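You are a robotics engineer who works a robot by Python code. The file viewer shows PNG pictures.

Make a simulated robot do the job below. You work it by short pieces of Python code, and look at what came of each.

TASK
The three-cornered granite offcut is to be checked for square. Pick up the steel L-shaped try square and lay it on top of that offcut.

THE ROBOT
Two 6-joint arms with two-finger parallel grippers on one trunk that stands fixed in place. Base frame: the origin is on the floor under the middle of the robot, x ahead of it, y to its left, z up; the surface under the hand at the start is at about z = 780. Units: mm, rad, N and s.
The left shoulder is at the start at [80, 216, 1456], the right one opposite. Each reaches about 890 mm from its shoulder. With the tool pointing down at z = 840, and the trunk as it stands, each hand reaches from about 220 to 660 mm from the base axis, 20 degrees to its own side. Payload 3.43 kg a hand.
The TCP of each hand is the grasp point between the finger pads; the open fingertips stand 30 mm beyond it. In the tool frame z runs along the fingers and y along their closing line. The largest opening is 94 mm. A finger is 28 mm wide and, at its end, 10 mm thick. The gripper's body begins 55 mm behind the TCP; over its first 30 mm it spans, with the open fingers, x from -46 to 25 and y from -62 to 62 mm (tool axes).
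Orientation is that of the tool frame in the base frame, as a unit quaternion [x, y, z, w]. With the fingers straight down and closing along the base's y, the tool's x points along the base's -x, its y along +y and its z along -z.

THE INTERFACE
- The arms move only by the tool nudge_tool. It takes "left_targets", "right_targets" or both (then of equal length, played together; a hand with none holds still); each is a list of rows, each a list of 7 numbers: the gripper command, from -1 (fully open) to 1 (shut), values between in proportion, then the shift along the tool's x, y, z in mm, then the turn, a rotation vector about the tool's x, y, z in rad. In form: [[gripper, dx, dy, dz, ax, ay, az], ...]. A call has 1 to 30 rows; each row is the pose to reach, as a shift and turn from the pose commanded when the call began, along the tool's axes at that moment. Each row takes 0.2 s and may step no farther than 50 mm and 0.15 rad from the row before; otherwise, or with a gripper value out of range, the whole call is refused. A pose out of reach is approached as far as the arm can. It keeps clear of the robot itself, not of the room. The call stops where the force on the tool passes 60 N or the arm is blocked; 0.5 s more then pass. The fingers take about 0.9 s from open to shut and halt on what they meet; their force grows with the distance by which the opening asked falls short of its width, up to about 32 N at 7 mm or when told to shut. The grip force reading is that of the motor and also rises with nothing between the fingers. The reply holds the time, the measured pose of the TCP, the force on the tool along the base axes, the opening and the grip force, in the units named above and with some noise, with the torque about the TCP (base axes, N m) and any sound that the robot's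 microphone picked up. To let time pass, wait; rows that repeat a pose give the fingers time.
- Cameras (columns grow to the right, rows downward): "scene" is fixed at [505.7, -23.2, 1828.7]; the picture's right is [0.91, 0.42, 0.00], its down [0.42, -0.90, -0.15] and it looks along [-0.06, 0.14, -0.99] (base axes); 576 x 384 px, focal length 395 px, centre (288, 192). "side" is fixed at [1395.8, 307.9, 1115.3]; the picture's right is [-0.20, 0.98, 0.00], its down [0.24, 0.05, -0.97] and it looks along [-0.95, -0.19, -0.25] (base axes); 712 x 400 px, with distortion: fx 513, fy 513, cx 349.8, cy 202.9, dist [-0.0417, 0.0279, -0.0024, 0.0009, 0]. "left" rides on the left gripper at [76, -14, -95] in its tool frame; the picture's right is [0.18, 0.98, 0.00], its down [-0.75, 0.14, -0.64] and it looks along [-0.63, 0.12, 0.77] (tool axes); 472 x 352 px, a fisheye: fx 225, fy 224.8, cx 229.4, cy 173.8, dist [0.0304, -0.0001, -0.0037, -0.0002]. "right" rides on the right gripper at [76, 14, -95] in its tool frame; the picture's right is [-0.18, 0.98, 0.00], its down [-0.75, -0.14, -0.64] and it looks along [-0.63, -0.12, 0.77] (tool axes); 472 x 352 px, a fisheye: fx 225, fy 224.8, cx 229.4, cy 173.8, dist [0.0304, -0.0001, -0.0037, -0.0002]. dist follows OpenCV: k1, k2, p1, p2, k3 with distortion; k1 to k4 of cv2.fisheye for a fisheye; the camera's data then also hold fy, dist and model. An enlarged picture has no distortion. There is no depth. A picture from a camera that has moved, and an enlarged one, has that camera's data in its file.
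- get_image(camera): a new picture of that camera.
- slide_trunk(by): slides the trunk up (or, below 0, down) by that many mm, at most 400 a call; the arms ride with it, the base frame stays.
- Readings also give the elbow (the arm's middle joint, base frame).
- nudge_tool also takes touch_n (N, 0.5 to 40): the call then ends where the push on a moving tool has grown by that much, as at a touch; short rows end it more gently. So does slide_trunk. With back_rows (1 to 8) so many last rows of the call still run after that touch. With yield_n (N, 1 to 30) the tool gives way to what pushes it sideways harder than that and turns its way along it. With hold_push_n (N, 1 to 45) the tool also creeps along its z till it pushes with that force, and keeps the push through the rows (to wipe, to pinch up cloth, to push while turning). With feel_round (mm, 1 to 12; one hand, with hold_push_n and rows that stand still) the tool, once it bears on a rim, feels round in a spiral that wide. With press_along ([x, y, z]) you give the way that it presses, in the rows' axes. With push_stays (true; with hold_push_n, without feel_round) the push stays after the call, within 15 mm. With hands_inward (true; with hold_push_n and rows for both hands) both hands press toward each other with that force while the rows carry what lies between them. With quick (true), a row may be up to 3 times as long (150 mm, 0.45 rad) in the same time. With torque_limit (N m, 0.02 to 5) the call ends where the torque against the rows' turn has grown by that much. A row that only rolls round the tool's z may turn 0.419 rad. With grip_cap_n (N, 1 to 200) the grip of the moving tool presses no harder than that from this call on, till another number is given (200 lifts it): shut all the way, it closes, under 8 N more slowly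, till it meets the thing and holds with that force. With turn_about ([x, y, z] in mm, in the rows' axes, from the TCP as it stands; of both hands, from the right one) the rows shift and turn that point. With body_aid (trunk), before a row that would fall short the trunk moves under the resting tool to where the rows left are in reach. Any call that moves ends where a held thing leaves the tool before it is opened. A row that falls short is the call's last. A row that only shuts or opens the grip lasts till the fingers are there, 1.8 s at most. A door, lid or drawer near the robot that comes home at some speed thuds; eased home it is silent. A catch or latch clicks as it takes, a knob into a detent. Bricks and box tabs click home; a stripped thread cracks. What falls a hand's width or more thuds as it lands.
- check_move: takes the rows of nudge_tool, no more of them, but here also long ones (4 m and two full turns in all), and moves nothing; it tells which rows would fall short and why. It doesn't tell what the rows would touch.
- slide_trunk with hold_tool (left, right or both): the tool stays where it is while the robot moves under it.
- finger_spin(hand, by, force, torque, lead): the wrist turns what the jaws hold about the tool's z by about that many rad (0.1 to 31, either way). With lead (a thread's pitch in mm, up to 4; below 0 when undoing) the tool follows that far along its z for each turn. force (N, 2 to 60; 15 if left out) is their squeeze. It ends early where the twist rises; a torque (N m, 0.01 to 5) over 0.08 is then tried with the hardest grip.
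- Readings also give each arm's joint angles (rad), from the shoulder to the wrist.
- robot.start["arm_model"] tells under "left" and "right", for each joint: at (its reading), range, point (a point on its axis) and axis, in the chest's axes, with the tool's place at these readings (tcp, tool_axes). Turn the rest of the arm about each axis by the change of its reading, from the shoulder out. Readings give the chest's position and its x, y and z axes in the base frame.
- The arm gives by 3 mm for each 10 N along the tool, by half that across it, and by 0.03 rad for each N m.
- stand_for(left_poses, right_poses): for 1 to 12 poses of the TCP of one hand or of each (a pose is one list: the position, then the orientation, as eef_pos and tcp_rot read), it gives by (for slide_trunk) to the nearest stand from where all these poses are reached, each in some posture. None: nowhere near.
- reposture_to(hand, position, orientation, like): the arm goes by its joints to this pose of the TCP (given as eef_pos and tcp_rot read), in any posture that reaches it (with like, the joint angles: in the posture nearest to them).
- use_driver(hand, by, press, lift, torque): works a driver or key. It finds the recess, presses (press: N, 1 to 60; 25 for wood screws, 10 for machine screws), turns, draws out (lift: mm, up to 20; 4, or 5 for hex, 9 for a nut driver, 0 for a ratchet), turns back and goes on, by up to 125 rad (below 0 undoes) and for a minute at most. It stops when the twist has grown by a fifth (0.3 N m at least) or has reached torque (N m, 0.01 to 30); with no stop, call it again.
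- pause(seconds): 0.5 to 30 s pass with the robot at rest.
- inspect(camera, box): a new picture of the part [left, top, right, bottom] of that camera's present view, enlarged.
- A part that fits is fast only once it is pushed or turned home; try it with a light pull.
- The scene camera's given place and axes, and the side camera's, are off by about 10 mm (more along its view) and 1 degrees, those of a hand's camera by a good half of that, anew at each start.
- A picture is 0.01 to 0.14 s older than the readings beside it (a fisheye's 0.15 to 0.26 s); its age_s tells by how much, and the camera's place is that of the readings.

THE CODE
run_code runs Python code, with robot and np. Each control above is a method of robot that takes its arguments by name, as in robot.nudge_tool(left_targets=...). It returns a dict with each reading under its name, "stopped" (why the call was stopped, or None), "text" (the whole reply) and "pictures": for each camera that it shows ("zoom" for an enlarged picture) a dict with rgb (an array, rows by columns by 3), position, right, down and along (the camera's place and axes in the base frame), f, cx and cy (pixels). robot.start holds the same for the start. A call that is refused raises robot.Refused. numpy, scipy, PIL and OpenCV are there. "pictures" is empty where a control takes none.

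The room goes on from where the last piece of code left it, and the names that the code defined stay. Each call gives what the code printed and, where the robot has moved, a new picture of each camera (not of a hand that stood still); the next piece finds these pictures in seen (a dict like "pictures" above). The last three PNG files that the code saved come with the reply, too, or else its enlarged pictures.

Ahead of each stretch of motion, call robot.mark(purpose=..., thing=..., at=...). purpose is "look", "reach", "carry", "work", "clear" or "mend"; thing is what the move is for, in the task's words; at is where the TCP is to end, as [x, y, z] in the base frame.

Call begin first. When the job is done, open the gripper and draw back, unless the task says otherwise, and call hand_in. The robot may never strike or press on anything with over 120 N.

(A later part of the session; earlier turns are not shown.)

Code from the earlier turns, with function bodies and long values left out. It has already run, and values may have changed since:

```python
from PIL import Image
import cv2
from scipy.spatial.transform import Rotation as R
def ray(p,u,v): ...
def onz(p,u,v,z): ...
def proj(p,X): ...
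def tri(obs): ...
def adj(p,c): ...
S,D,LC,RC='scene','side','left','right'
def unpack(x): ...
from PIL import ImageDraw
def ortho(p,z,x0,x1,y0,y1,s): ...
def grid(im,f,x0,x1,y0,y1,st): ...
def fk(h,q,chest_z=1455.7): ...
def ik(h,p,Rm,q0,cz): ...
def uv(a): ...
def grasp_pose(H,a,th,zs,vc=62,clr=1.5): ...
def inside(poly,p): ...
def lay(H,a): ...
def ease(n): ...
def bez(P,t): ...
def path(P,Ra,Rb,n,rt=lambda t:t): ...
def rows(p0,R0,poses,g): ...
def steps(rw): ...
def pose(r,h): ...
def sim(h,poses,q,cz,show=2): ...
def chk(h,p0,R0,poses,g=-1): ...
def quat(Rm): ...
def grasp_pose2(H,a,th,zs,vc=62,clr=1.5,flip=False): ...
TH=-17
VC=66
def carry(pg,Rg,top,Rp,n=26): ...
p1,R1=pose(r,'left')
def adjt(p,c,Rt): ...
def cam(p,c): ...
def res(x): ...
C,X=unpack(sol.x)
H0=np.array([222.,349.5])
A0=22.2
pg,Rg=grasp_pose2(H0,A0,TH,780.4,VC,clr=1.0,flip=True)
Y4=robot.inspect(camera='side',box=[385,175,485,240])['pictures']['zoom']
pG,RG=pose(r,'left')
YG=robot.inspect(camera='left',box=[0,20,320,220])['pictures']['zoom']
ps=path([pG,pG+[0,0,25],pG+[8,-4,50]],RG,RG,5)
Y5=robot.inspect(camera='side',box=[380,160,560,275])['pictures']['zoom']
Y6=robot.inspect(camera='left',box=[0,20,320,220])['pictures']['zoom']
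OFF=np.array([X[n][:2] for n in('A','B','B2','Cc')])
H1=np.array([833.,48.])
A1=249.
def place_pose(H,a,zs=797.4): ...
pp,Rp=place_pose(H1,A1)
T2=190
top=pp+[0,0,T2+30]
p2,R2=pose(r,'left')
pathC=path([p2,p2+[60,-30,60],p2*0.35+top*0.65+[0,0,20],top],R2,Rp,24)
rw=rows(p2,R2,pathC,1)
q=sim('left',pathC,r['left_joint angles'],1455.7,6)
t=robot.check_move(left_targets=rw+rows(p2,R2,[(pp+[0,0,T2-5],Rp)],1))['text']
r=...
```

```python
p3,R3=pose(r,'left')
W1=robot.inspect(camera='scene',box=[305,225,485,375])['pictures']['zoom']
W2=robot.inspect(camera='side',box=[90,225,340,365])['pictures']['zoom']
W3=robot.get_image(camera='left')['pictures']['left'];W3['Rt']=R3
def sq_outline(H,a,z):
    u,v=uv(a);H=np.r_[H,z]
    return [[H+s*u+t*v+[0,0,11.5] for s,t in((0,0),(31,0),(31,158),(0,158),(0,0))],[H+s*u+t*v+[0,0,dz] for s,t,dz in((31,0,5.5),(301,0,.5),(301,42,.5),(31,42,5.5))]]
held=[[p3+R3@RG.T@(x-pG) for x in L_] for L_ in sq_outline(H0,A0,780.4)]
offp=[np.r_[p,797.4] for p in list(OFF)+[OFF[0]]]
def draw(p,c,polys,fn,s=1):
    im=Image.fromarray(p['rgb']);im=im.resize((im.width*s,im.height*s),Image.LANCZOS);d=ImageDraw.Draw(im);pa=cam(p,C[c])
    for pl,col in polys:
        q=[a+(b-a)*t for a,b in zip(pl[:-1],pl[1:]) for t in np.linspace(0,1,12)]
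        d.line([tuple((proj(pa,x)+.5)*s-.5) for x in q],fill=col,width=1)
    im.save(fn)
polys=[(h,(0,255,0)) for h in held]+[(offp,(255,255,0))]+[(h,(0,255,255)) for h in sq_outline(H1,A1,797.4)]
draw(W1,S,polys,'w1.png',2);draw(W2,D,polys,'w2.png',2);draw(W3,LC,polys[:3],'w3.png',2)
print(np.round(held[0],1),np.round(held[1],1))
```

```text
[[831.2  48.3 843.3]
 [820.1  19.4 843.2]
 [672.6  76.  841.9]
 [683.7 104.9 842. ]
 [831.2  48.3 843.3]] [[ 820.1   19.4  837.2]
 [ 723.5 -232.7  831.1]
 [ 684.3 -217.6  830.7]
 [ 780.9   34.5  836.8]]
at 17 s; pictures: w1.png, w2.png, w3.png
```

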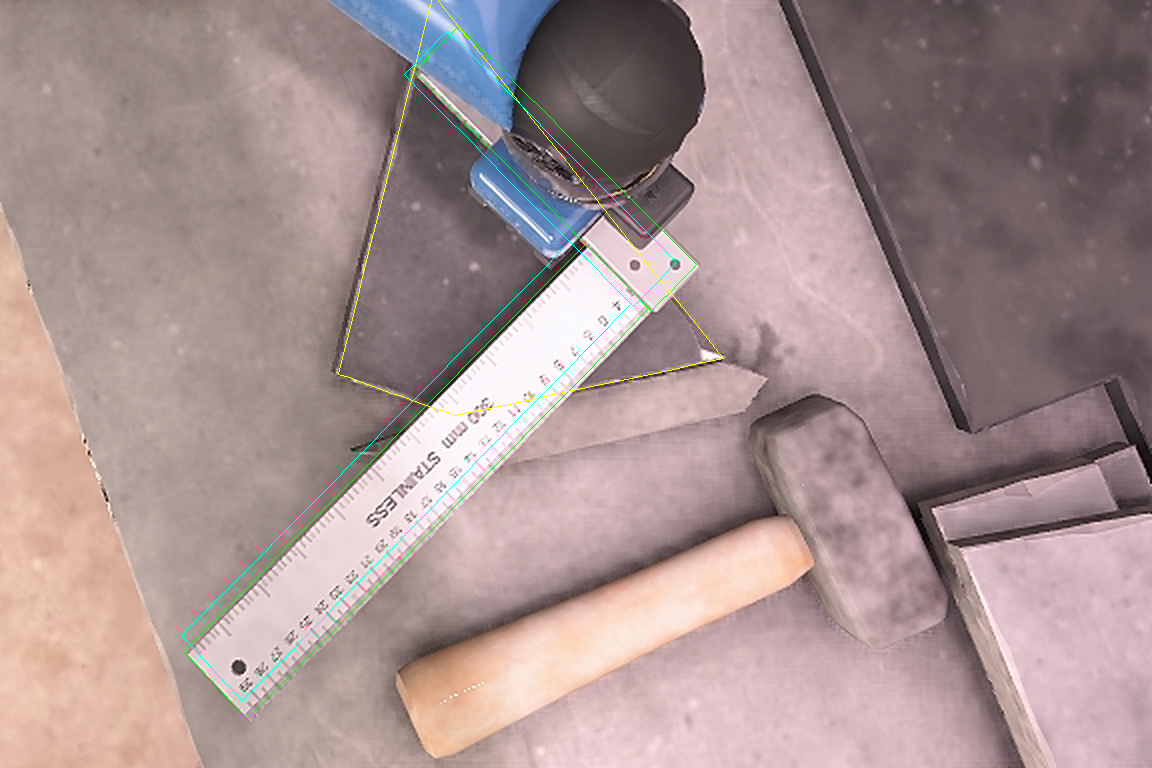

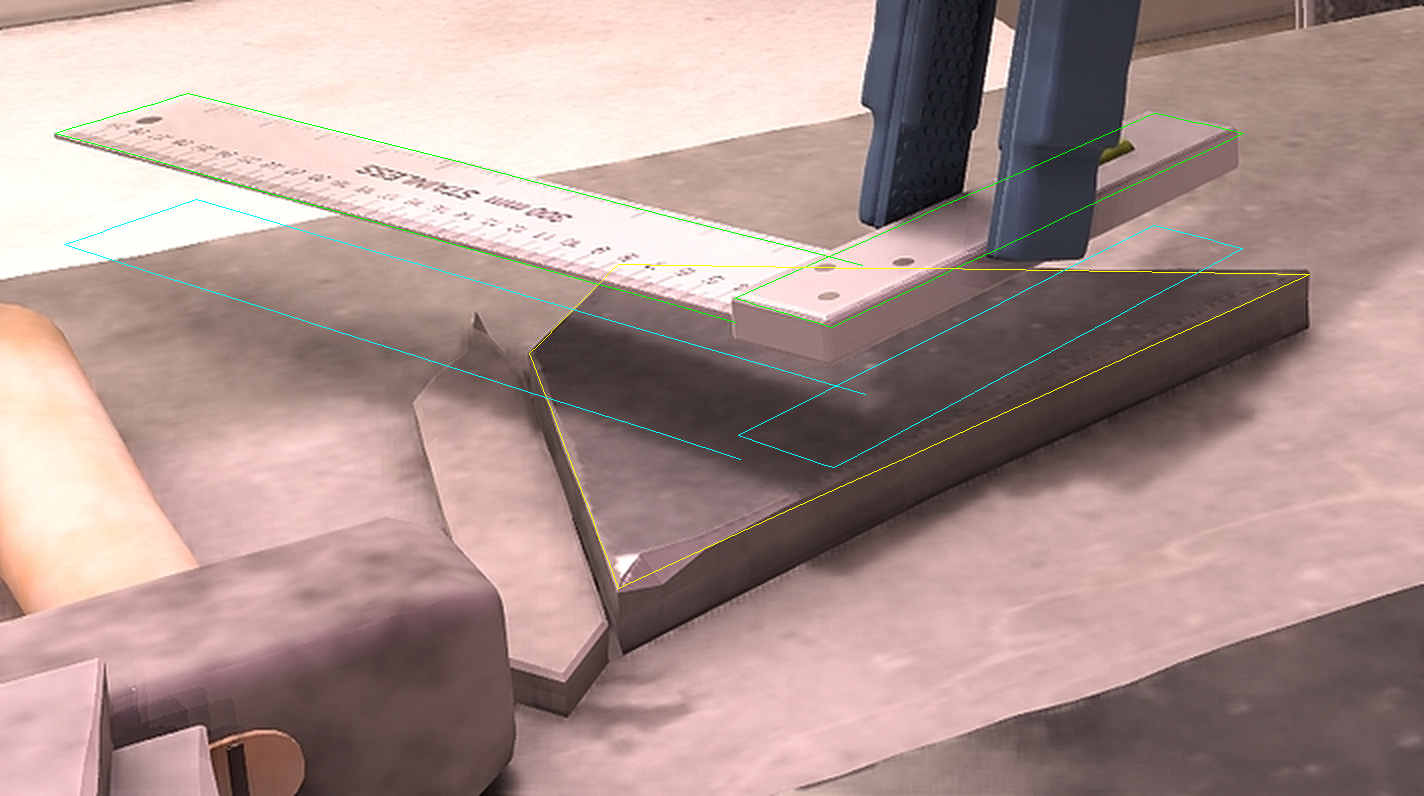

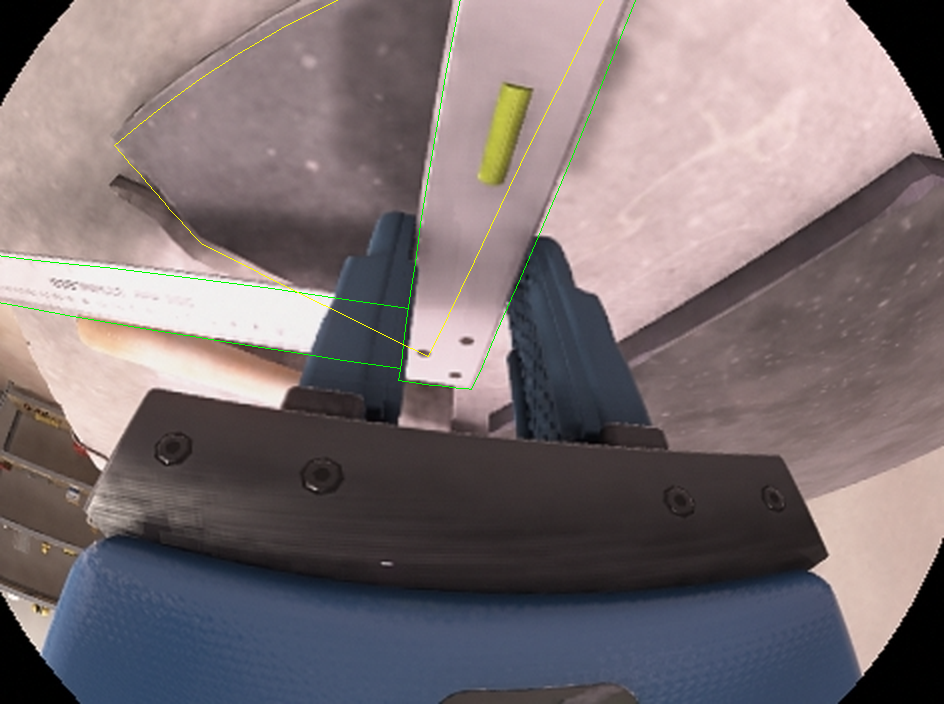

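```python
pp,Rp=place_pose(np.array([833.5,48.5]),A1)
tgt=pp+[0,0,-4]
ps=[(p3+(tgt-p3)*np.array([min(1,t*1.6),min(1,t*1.6),t]),Rp) for t in (0.14,0.28,0.42,0.55,0.67,0.77,0.85,0.91,0.96,1.0)]
rw=rows(p3,R3,ps,1)
print(robot.check_move(left_targets=rw)['text'])
robot.mark(purpose='carry',thing='steel L-shaped try square',at=pp.round().tolist())
r=robot.nudge_tool(left_targets=rw,touch_n=4)
print(r['text'],pp.round(1))
W4=robot.inspect(camera='side',box=[90,240,340,365])['pictures']['zoom'];Image.fromarray(W4['rgb']).resize((1424,796),Image.LANCZOS).save('w4.png')
```

```text
every row is in reach
t: 19.4
left_eef_pos: [761.2, 59.7, 832.5]
left_tcp_rot: [0.181, 0.973, -0.024, 0.144]
left_ft_force: [0.5, -1.1, -1.1]
left_ft_torque: [0.1, -0.09, 0.03]
left_finger_gap: 31.6
left_grasp_force: 31.4
left_joint angles: [-0.211, 1.026, 0.0, 0.405, 0.045, -1.138, -0.168]
left_elbow: [400.8, 146.7, 1112.9]
right_eef_pos: [638.9, -391.3, 866.4]
right_tcp_rot: [0.151, 0.989, 0.001, -0.001]
right_ft_force: [0.2, 0.3, -0.7]
right_ft_torque: [-0.02, -0.01, -0.01]
right_finger_gap: 94.1
right_grasp_force: 0.1
right_joint angles: [0.302, 0.735, 0.0, 1.108, 0.0, -1.845, 0.0]
right_elbow: [338.9, -295.1, 1019.8]
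left joints allow a turn about the tool's z of: [2.793, -3.142]
trunk travel left (down, up): [-598.0, 242.0]
chest position: [1.2, 0.0, 1266.5]
chest axes: [[1.0, -0.0001, -0.0004], [0.0001, 1.0, 0.0002], [0.0004, -0.0002, 1.0]]
stopped in row 10 (left hand): the force on the tool changed by as much as was asked; the commanded pose now lies on the row's line, as far along as the tool got [758.6  60.1 833. ]
at 19 s; pictures: scene, left, side, w4.png
```

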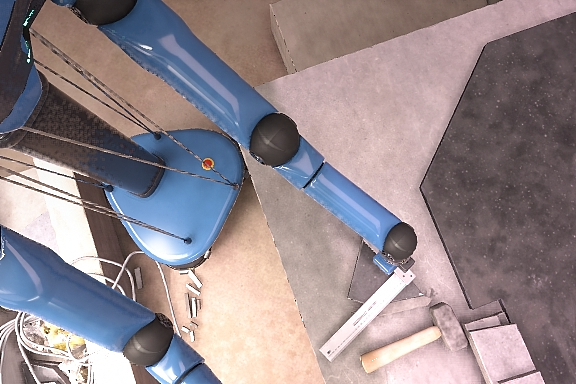

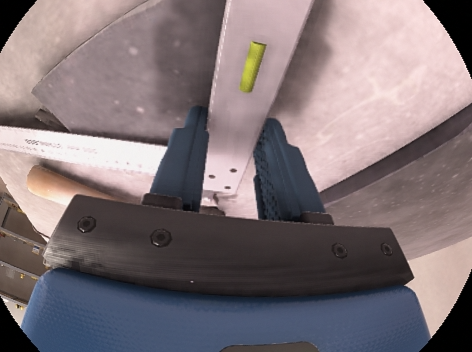

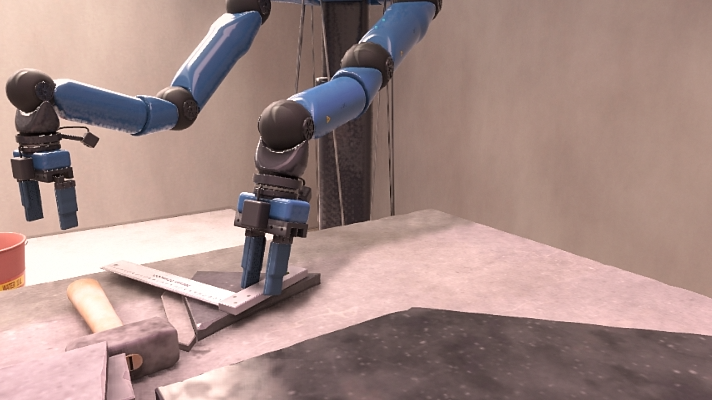

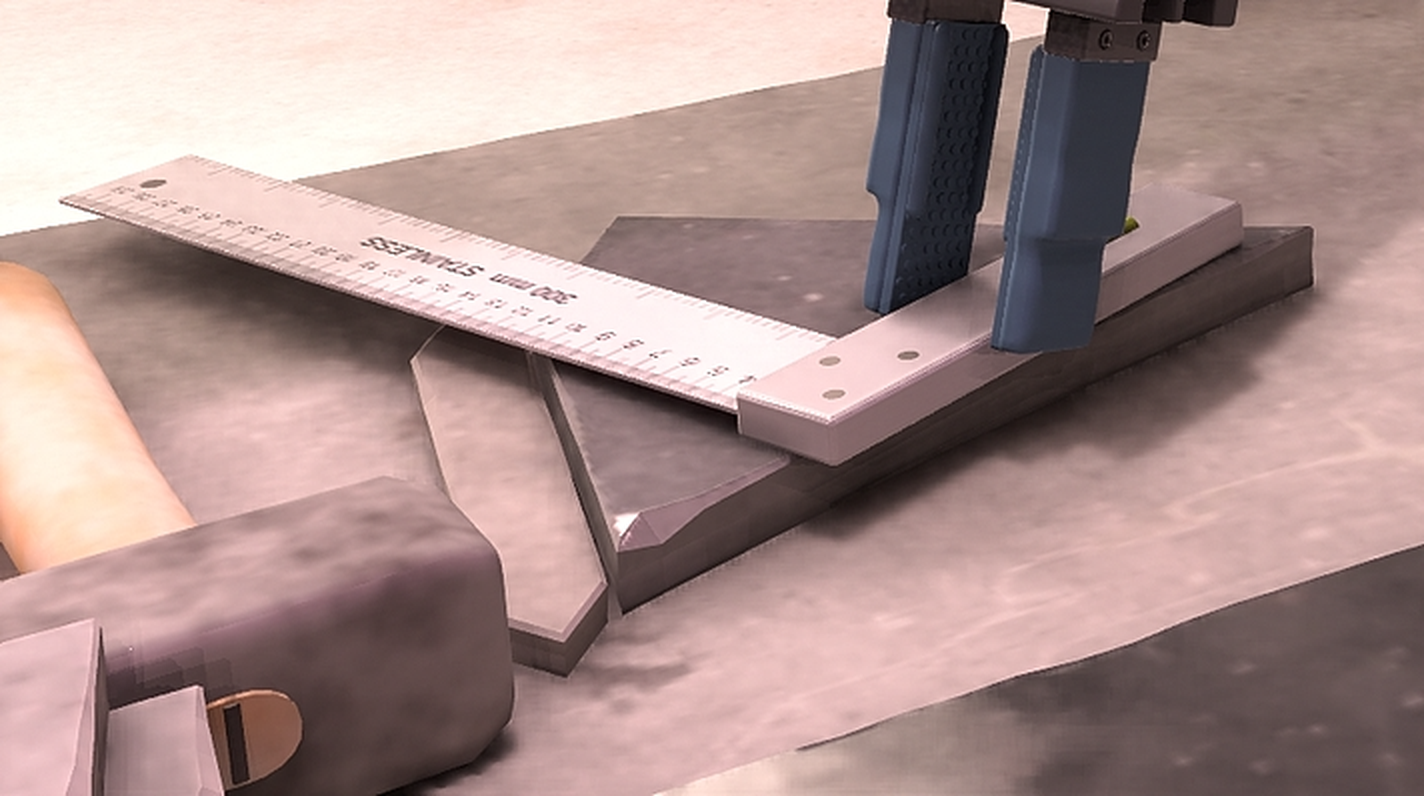

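```python
p4,R4=pose(r,'left')
end=p4+[-95,45,125]
ps=path([p4,p4-70*R4[:,2],end],R4,R4,8)
rw=[[-0.3,0,0,0,0,0,0]]+rows(p4,R4,ps,np.linspace(-0.4,-1,8))
t=robot.check_move(left_targets=rw)['text'];print(t,steps(rw))
if t.startswith('every row'):
    robot.mark(purpose='clear',thing='steel L-shaped try square',at=end.round().tolist())
    r=robot.nudge_tool(left_targets=rw)
    print(r['text'])
    W5=robot.inspect(camera='side',box=[90,240,340,365])['pictures']['zoom'];Image.fromarray(W5['rgb']).resize((1424,796),Image.LANCZOS).save('w5.png')
    W6=robot.inspect(camera='scene',box=[305,215,485,375])['pictures']['zoom'];draw(W6,S,[(offp,(255,255,0))],'w6.png',2)
    W7=robot.inspect(camera='right',box=[350,60,472,220])['pictures']['zoom'];Image.fromarray(W7['rgb']).save('w7.png')
```

```text
every row is in reach (np.float64(26.1), np.float64(0.0))
t: 22.2
left_eef_pos: [665.8, 105.2, 958.8]
left_tcp_rot: [0.18, 0.973, -0.026, 0.144]
left_ft_force: [0.9, 0.3, 0.5]
left_ft_torque: [0.0, 0.03, -0.01]
left_finger_gap: 93.4
left_grasp_force: 0.1
left_joint angles: [-0.166, 0.674, 0.0, 1.497, 0.061, -1.883, -0.175]
left_elbow: [334.7, 174.5, 1002.9]
right_eef_pos: [639.0, -391.3, 866.5]
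right_tcp_rot: [0.151, 0.989, 0.001, -0.001]
right_ft_force: [0.3, 0.0, 0.5]
right_ft_torque: [0.02, 0.06, 0.03]
right_finger_gap: 94.1
right_grasp_force: 0.1
right_joint angles: [0.302, 0.735, 0.0, 1.11, 0.0, -1.845, 0.0]
right_elbow: [338.9, -295.1, 1019.8]
left joints allow a turn about the tool's z of: [2.793, -3.142]
trunk travel left (down, up): [-598.0, 242.0]
chest position: [1.2, 0.0, 1266.5]
chest axes: [[1.0, 0.0, -0.0005], [0.0, 1.0, 0.0001], [0.0005, -0.0001, 1.0]]
at 22 s; pictures: scene, left, side, w5.png, w6.png, w7.png
```

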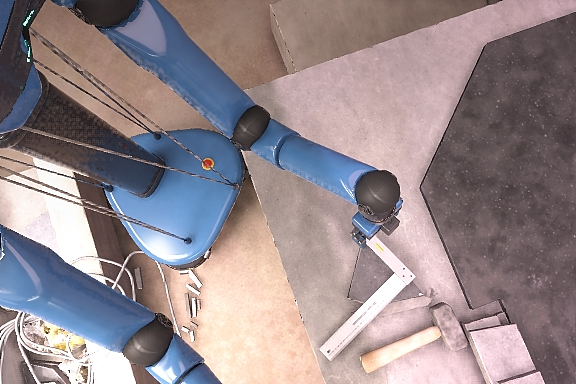

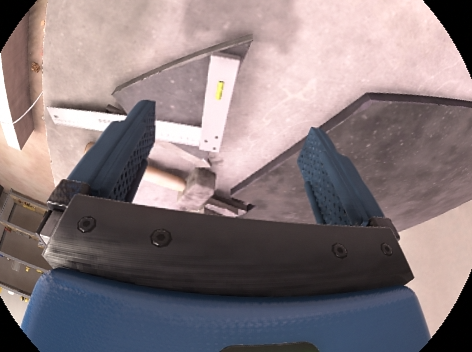

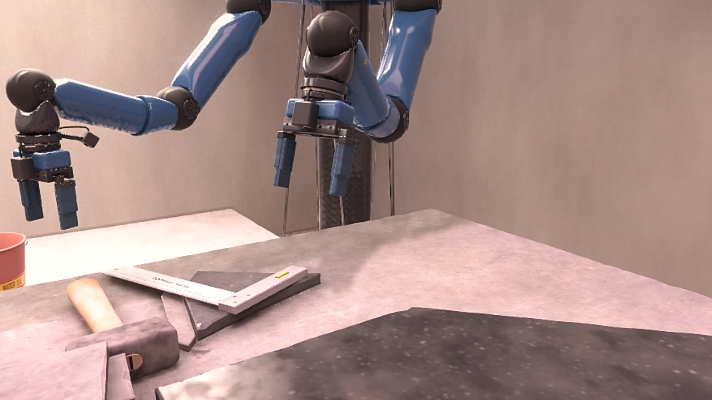

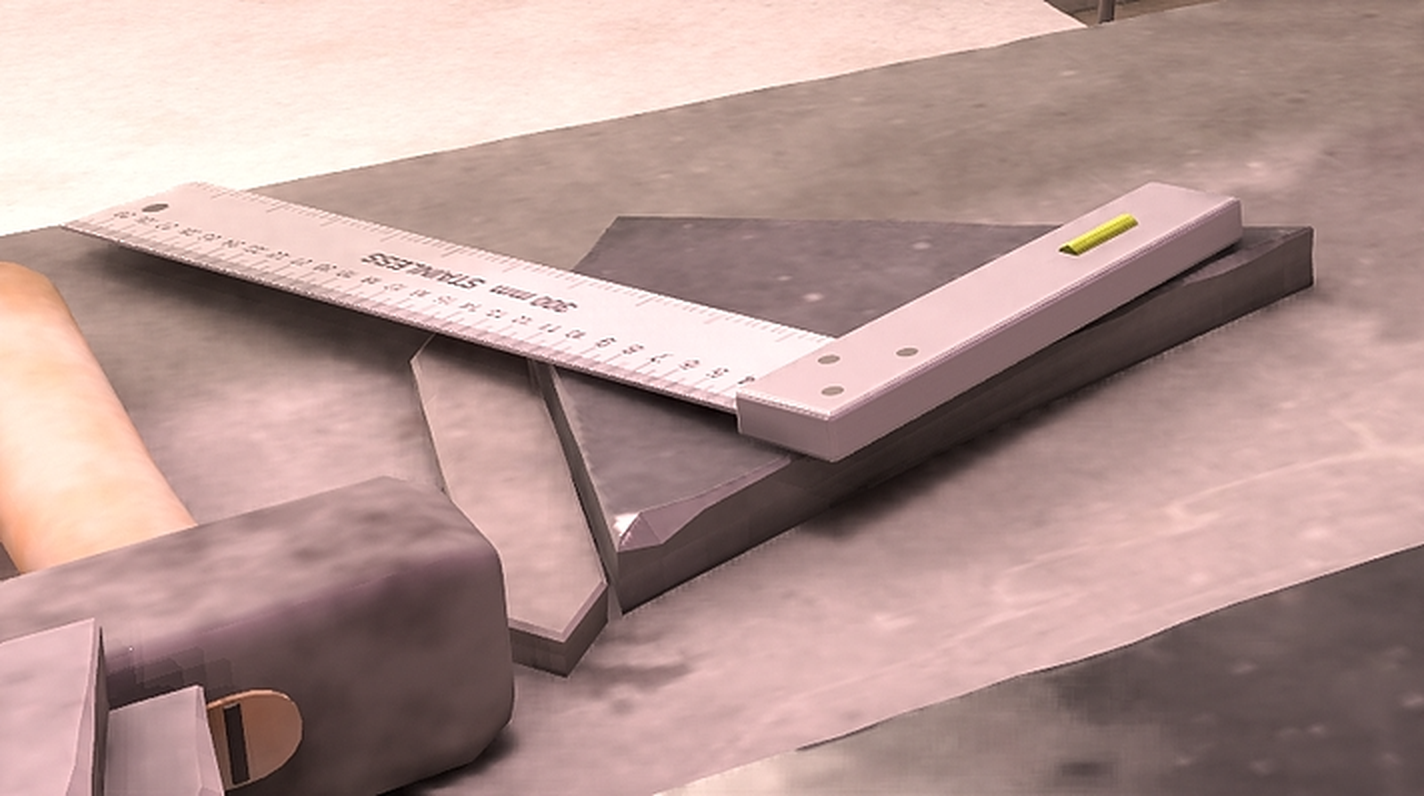

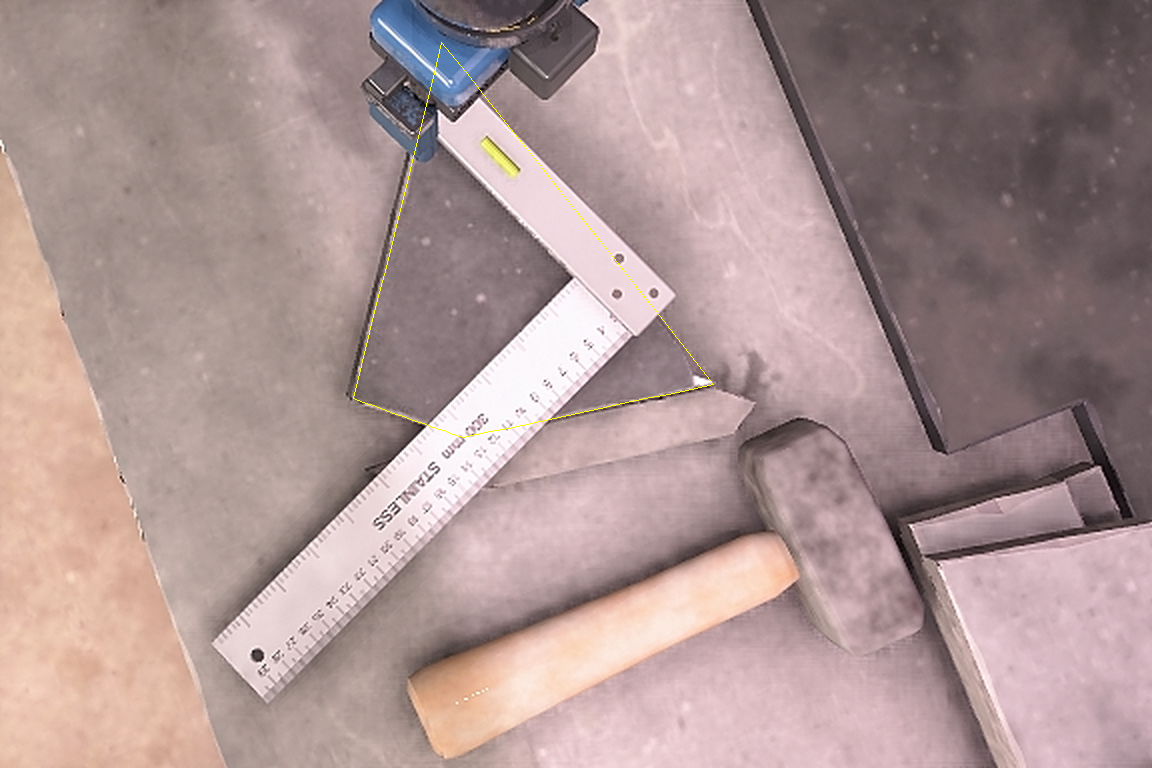

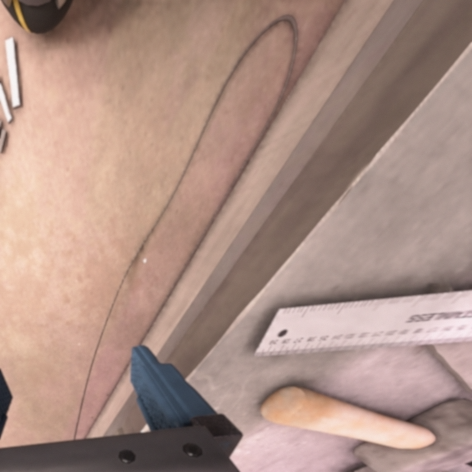

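```python
a5=cam(W5,C[D]);a6=cam(W6,C[S]);W7['Rt']=pose(r,'right')[1];a7=cam(W7,C[RC])
h=lambda u,v:(u/2-.25,v/2-.25)
print('hole',tri([(a5,*h(155,208)),(a6,*h(258,655))]),tri([(a5,*h(155,208)),(a6,*h(258,655)),(a7,283,333)]))
print('tip outer',tri([(a5,*h(63,226)),(a6,*h(268,702))]))
print('rivet',tri([(a5,*h(832,390)),(a6,*h(654,293))]))
W8=robot.inspect(camera='side',box=[90,240,340,365])['pictures']['zoom']
print('change between two looks',np.abs(cv2.GaussianBlur(W8['rgb'].astype(float),(0,0),2)-cv2.GaussianBlur(W5['rgb'].astype(float),(0,0),2)).max())
```

```text
hole (array([ 713.3, -212.1,  793.1]), [0.2, 0.2]) (array([ 713.7, -212.2,  793.3]), [0.5, 0.3, 0.6])
tip outer (array([ 727.8, -231.4,  791.9]), [0.3, 0.3])
rivet (array([823.8,  44. , 813.4]), [0.5, 0.5])
change between two looks 1.166333125821268
at 22 s; pictures: 085_zoom.png
```

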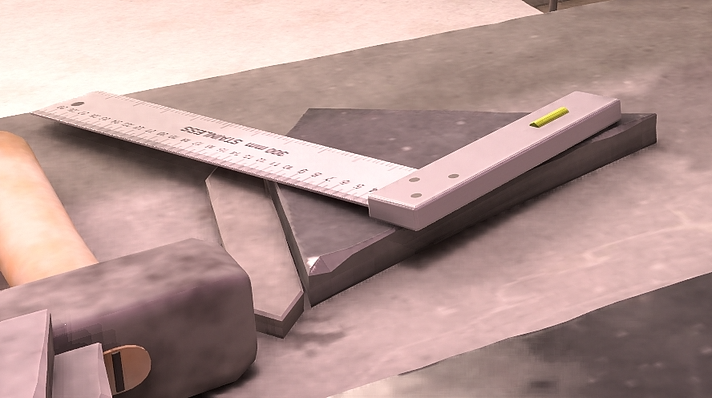

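Request:
hand_in()

```text
Handed in.
```

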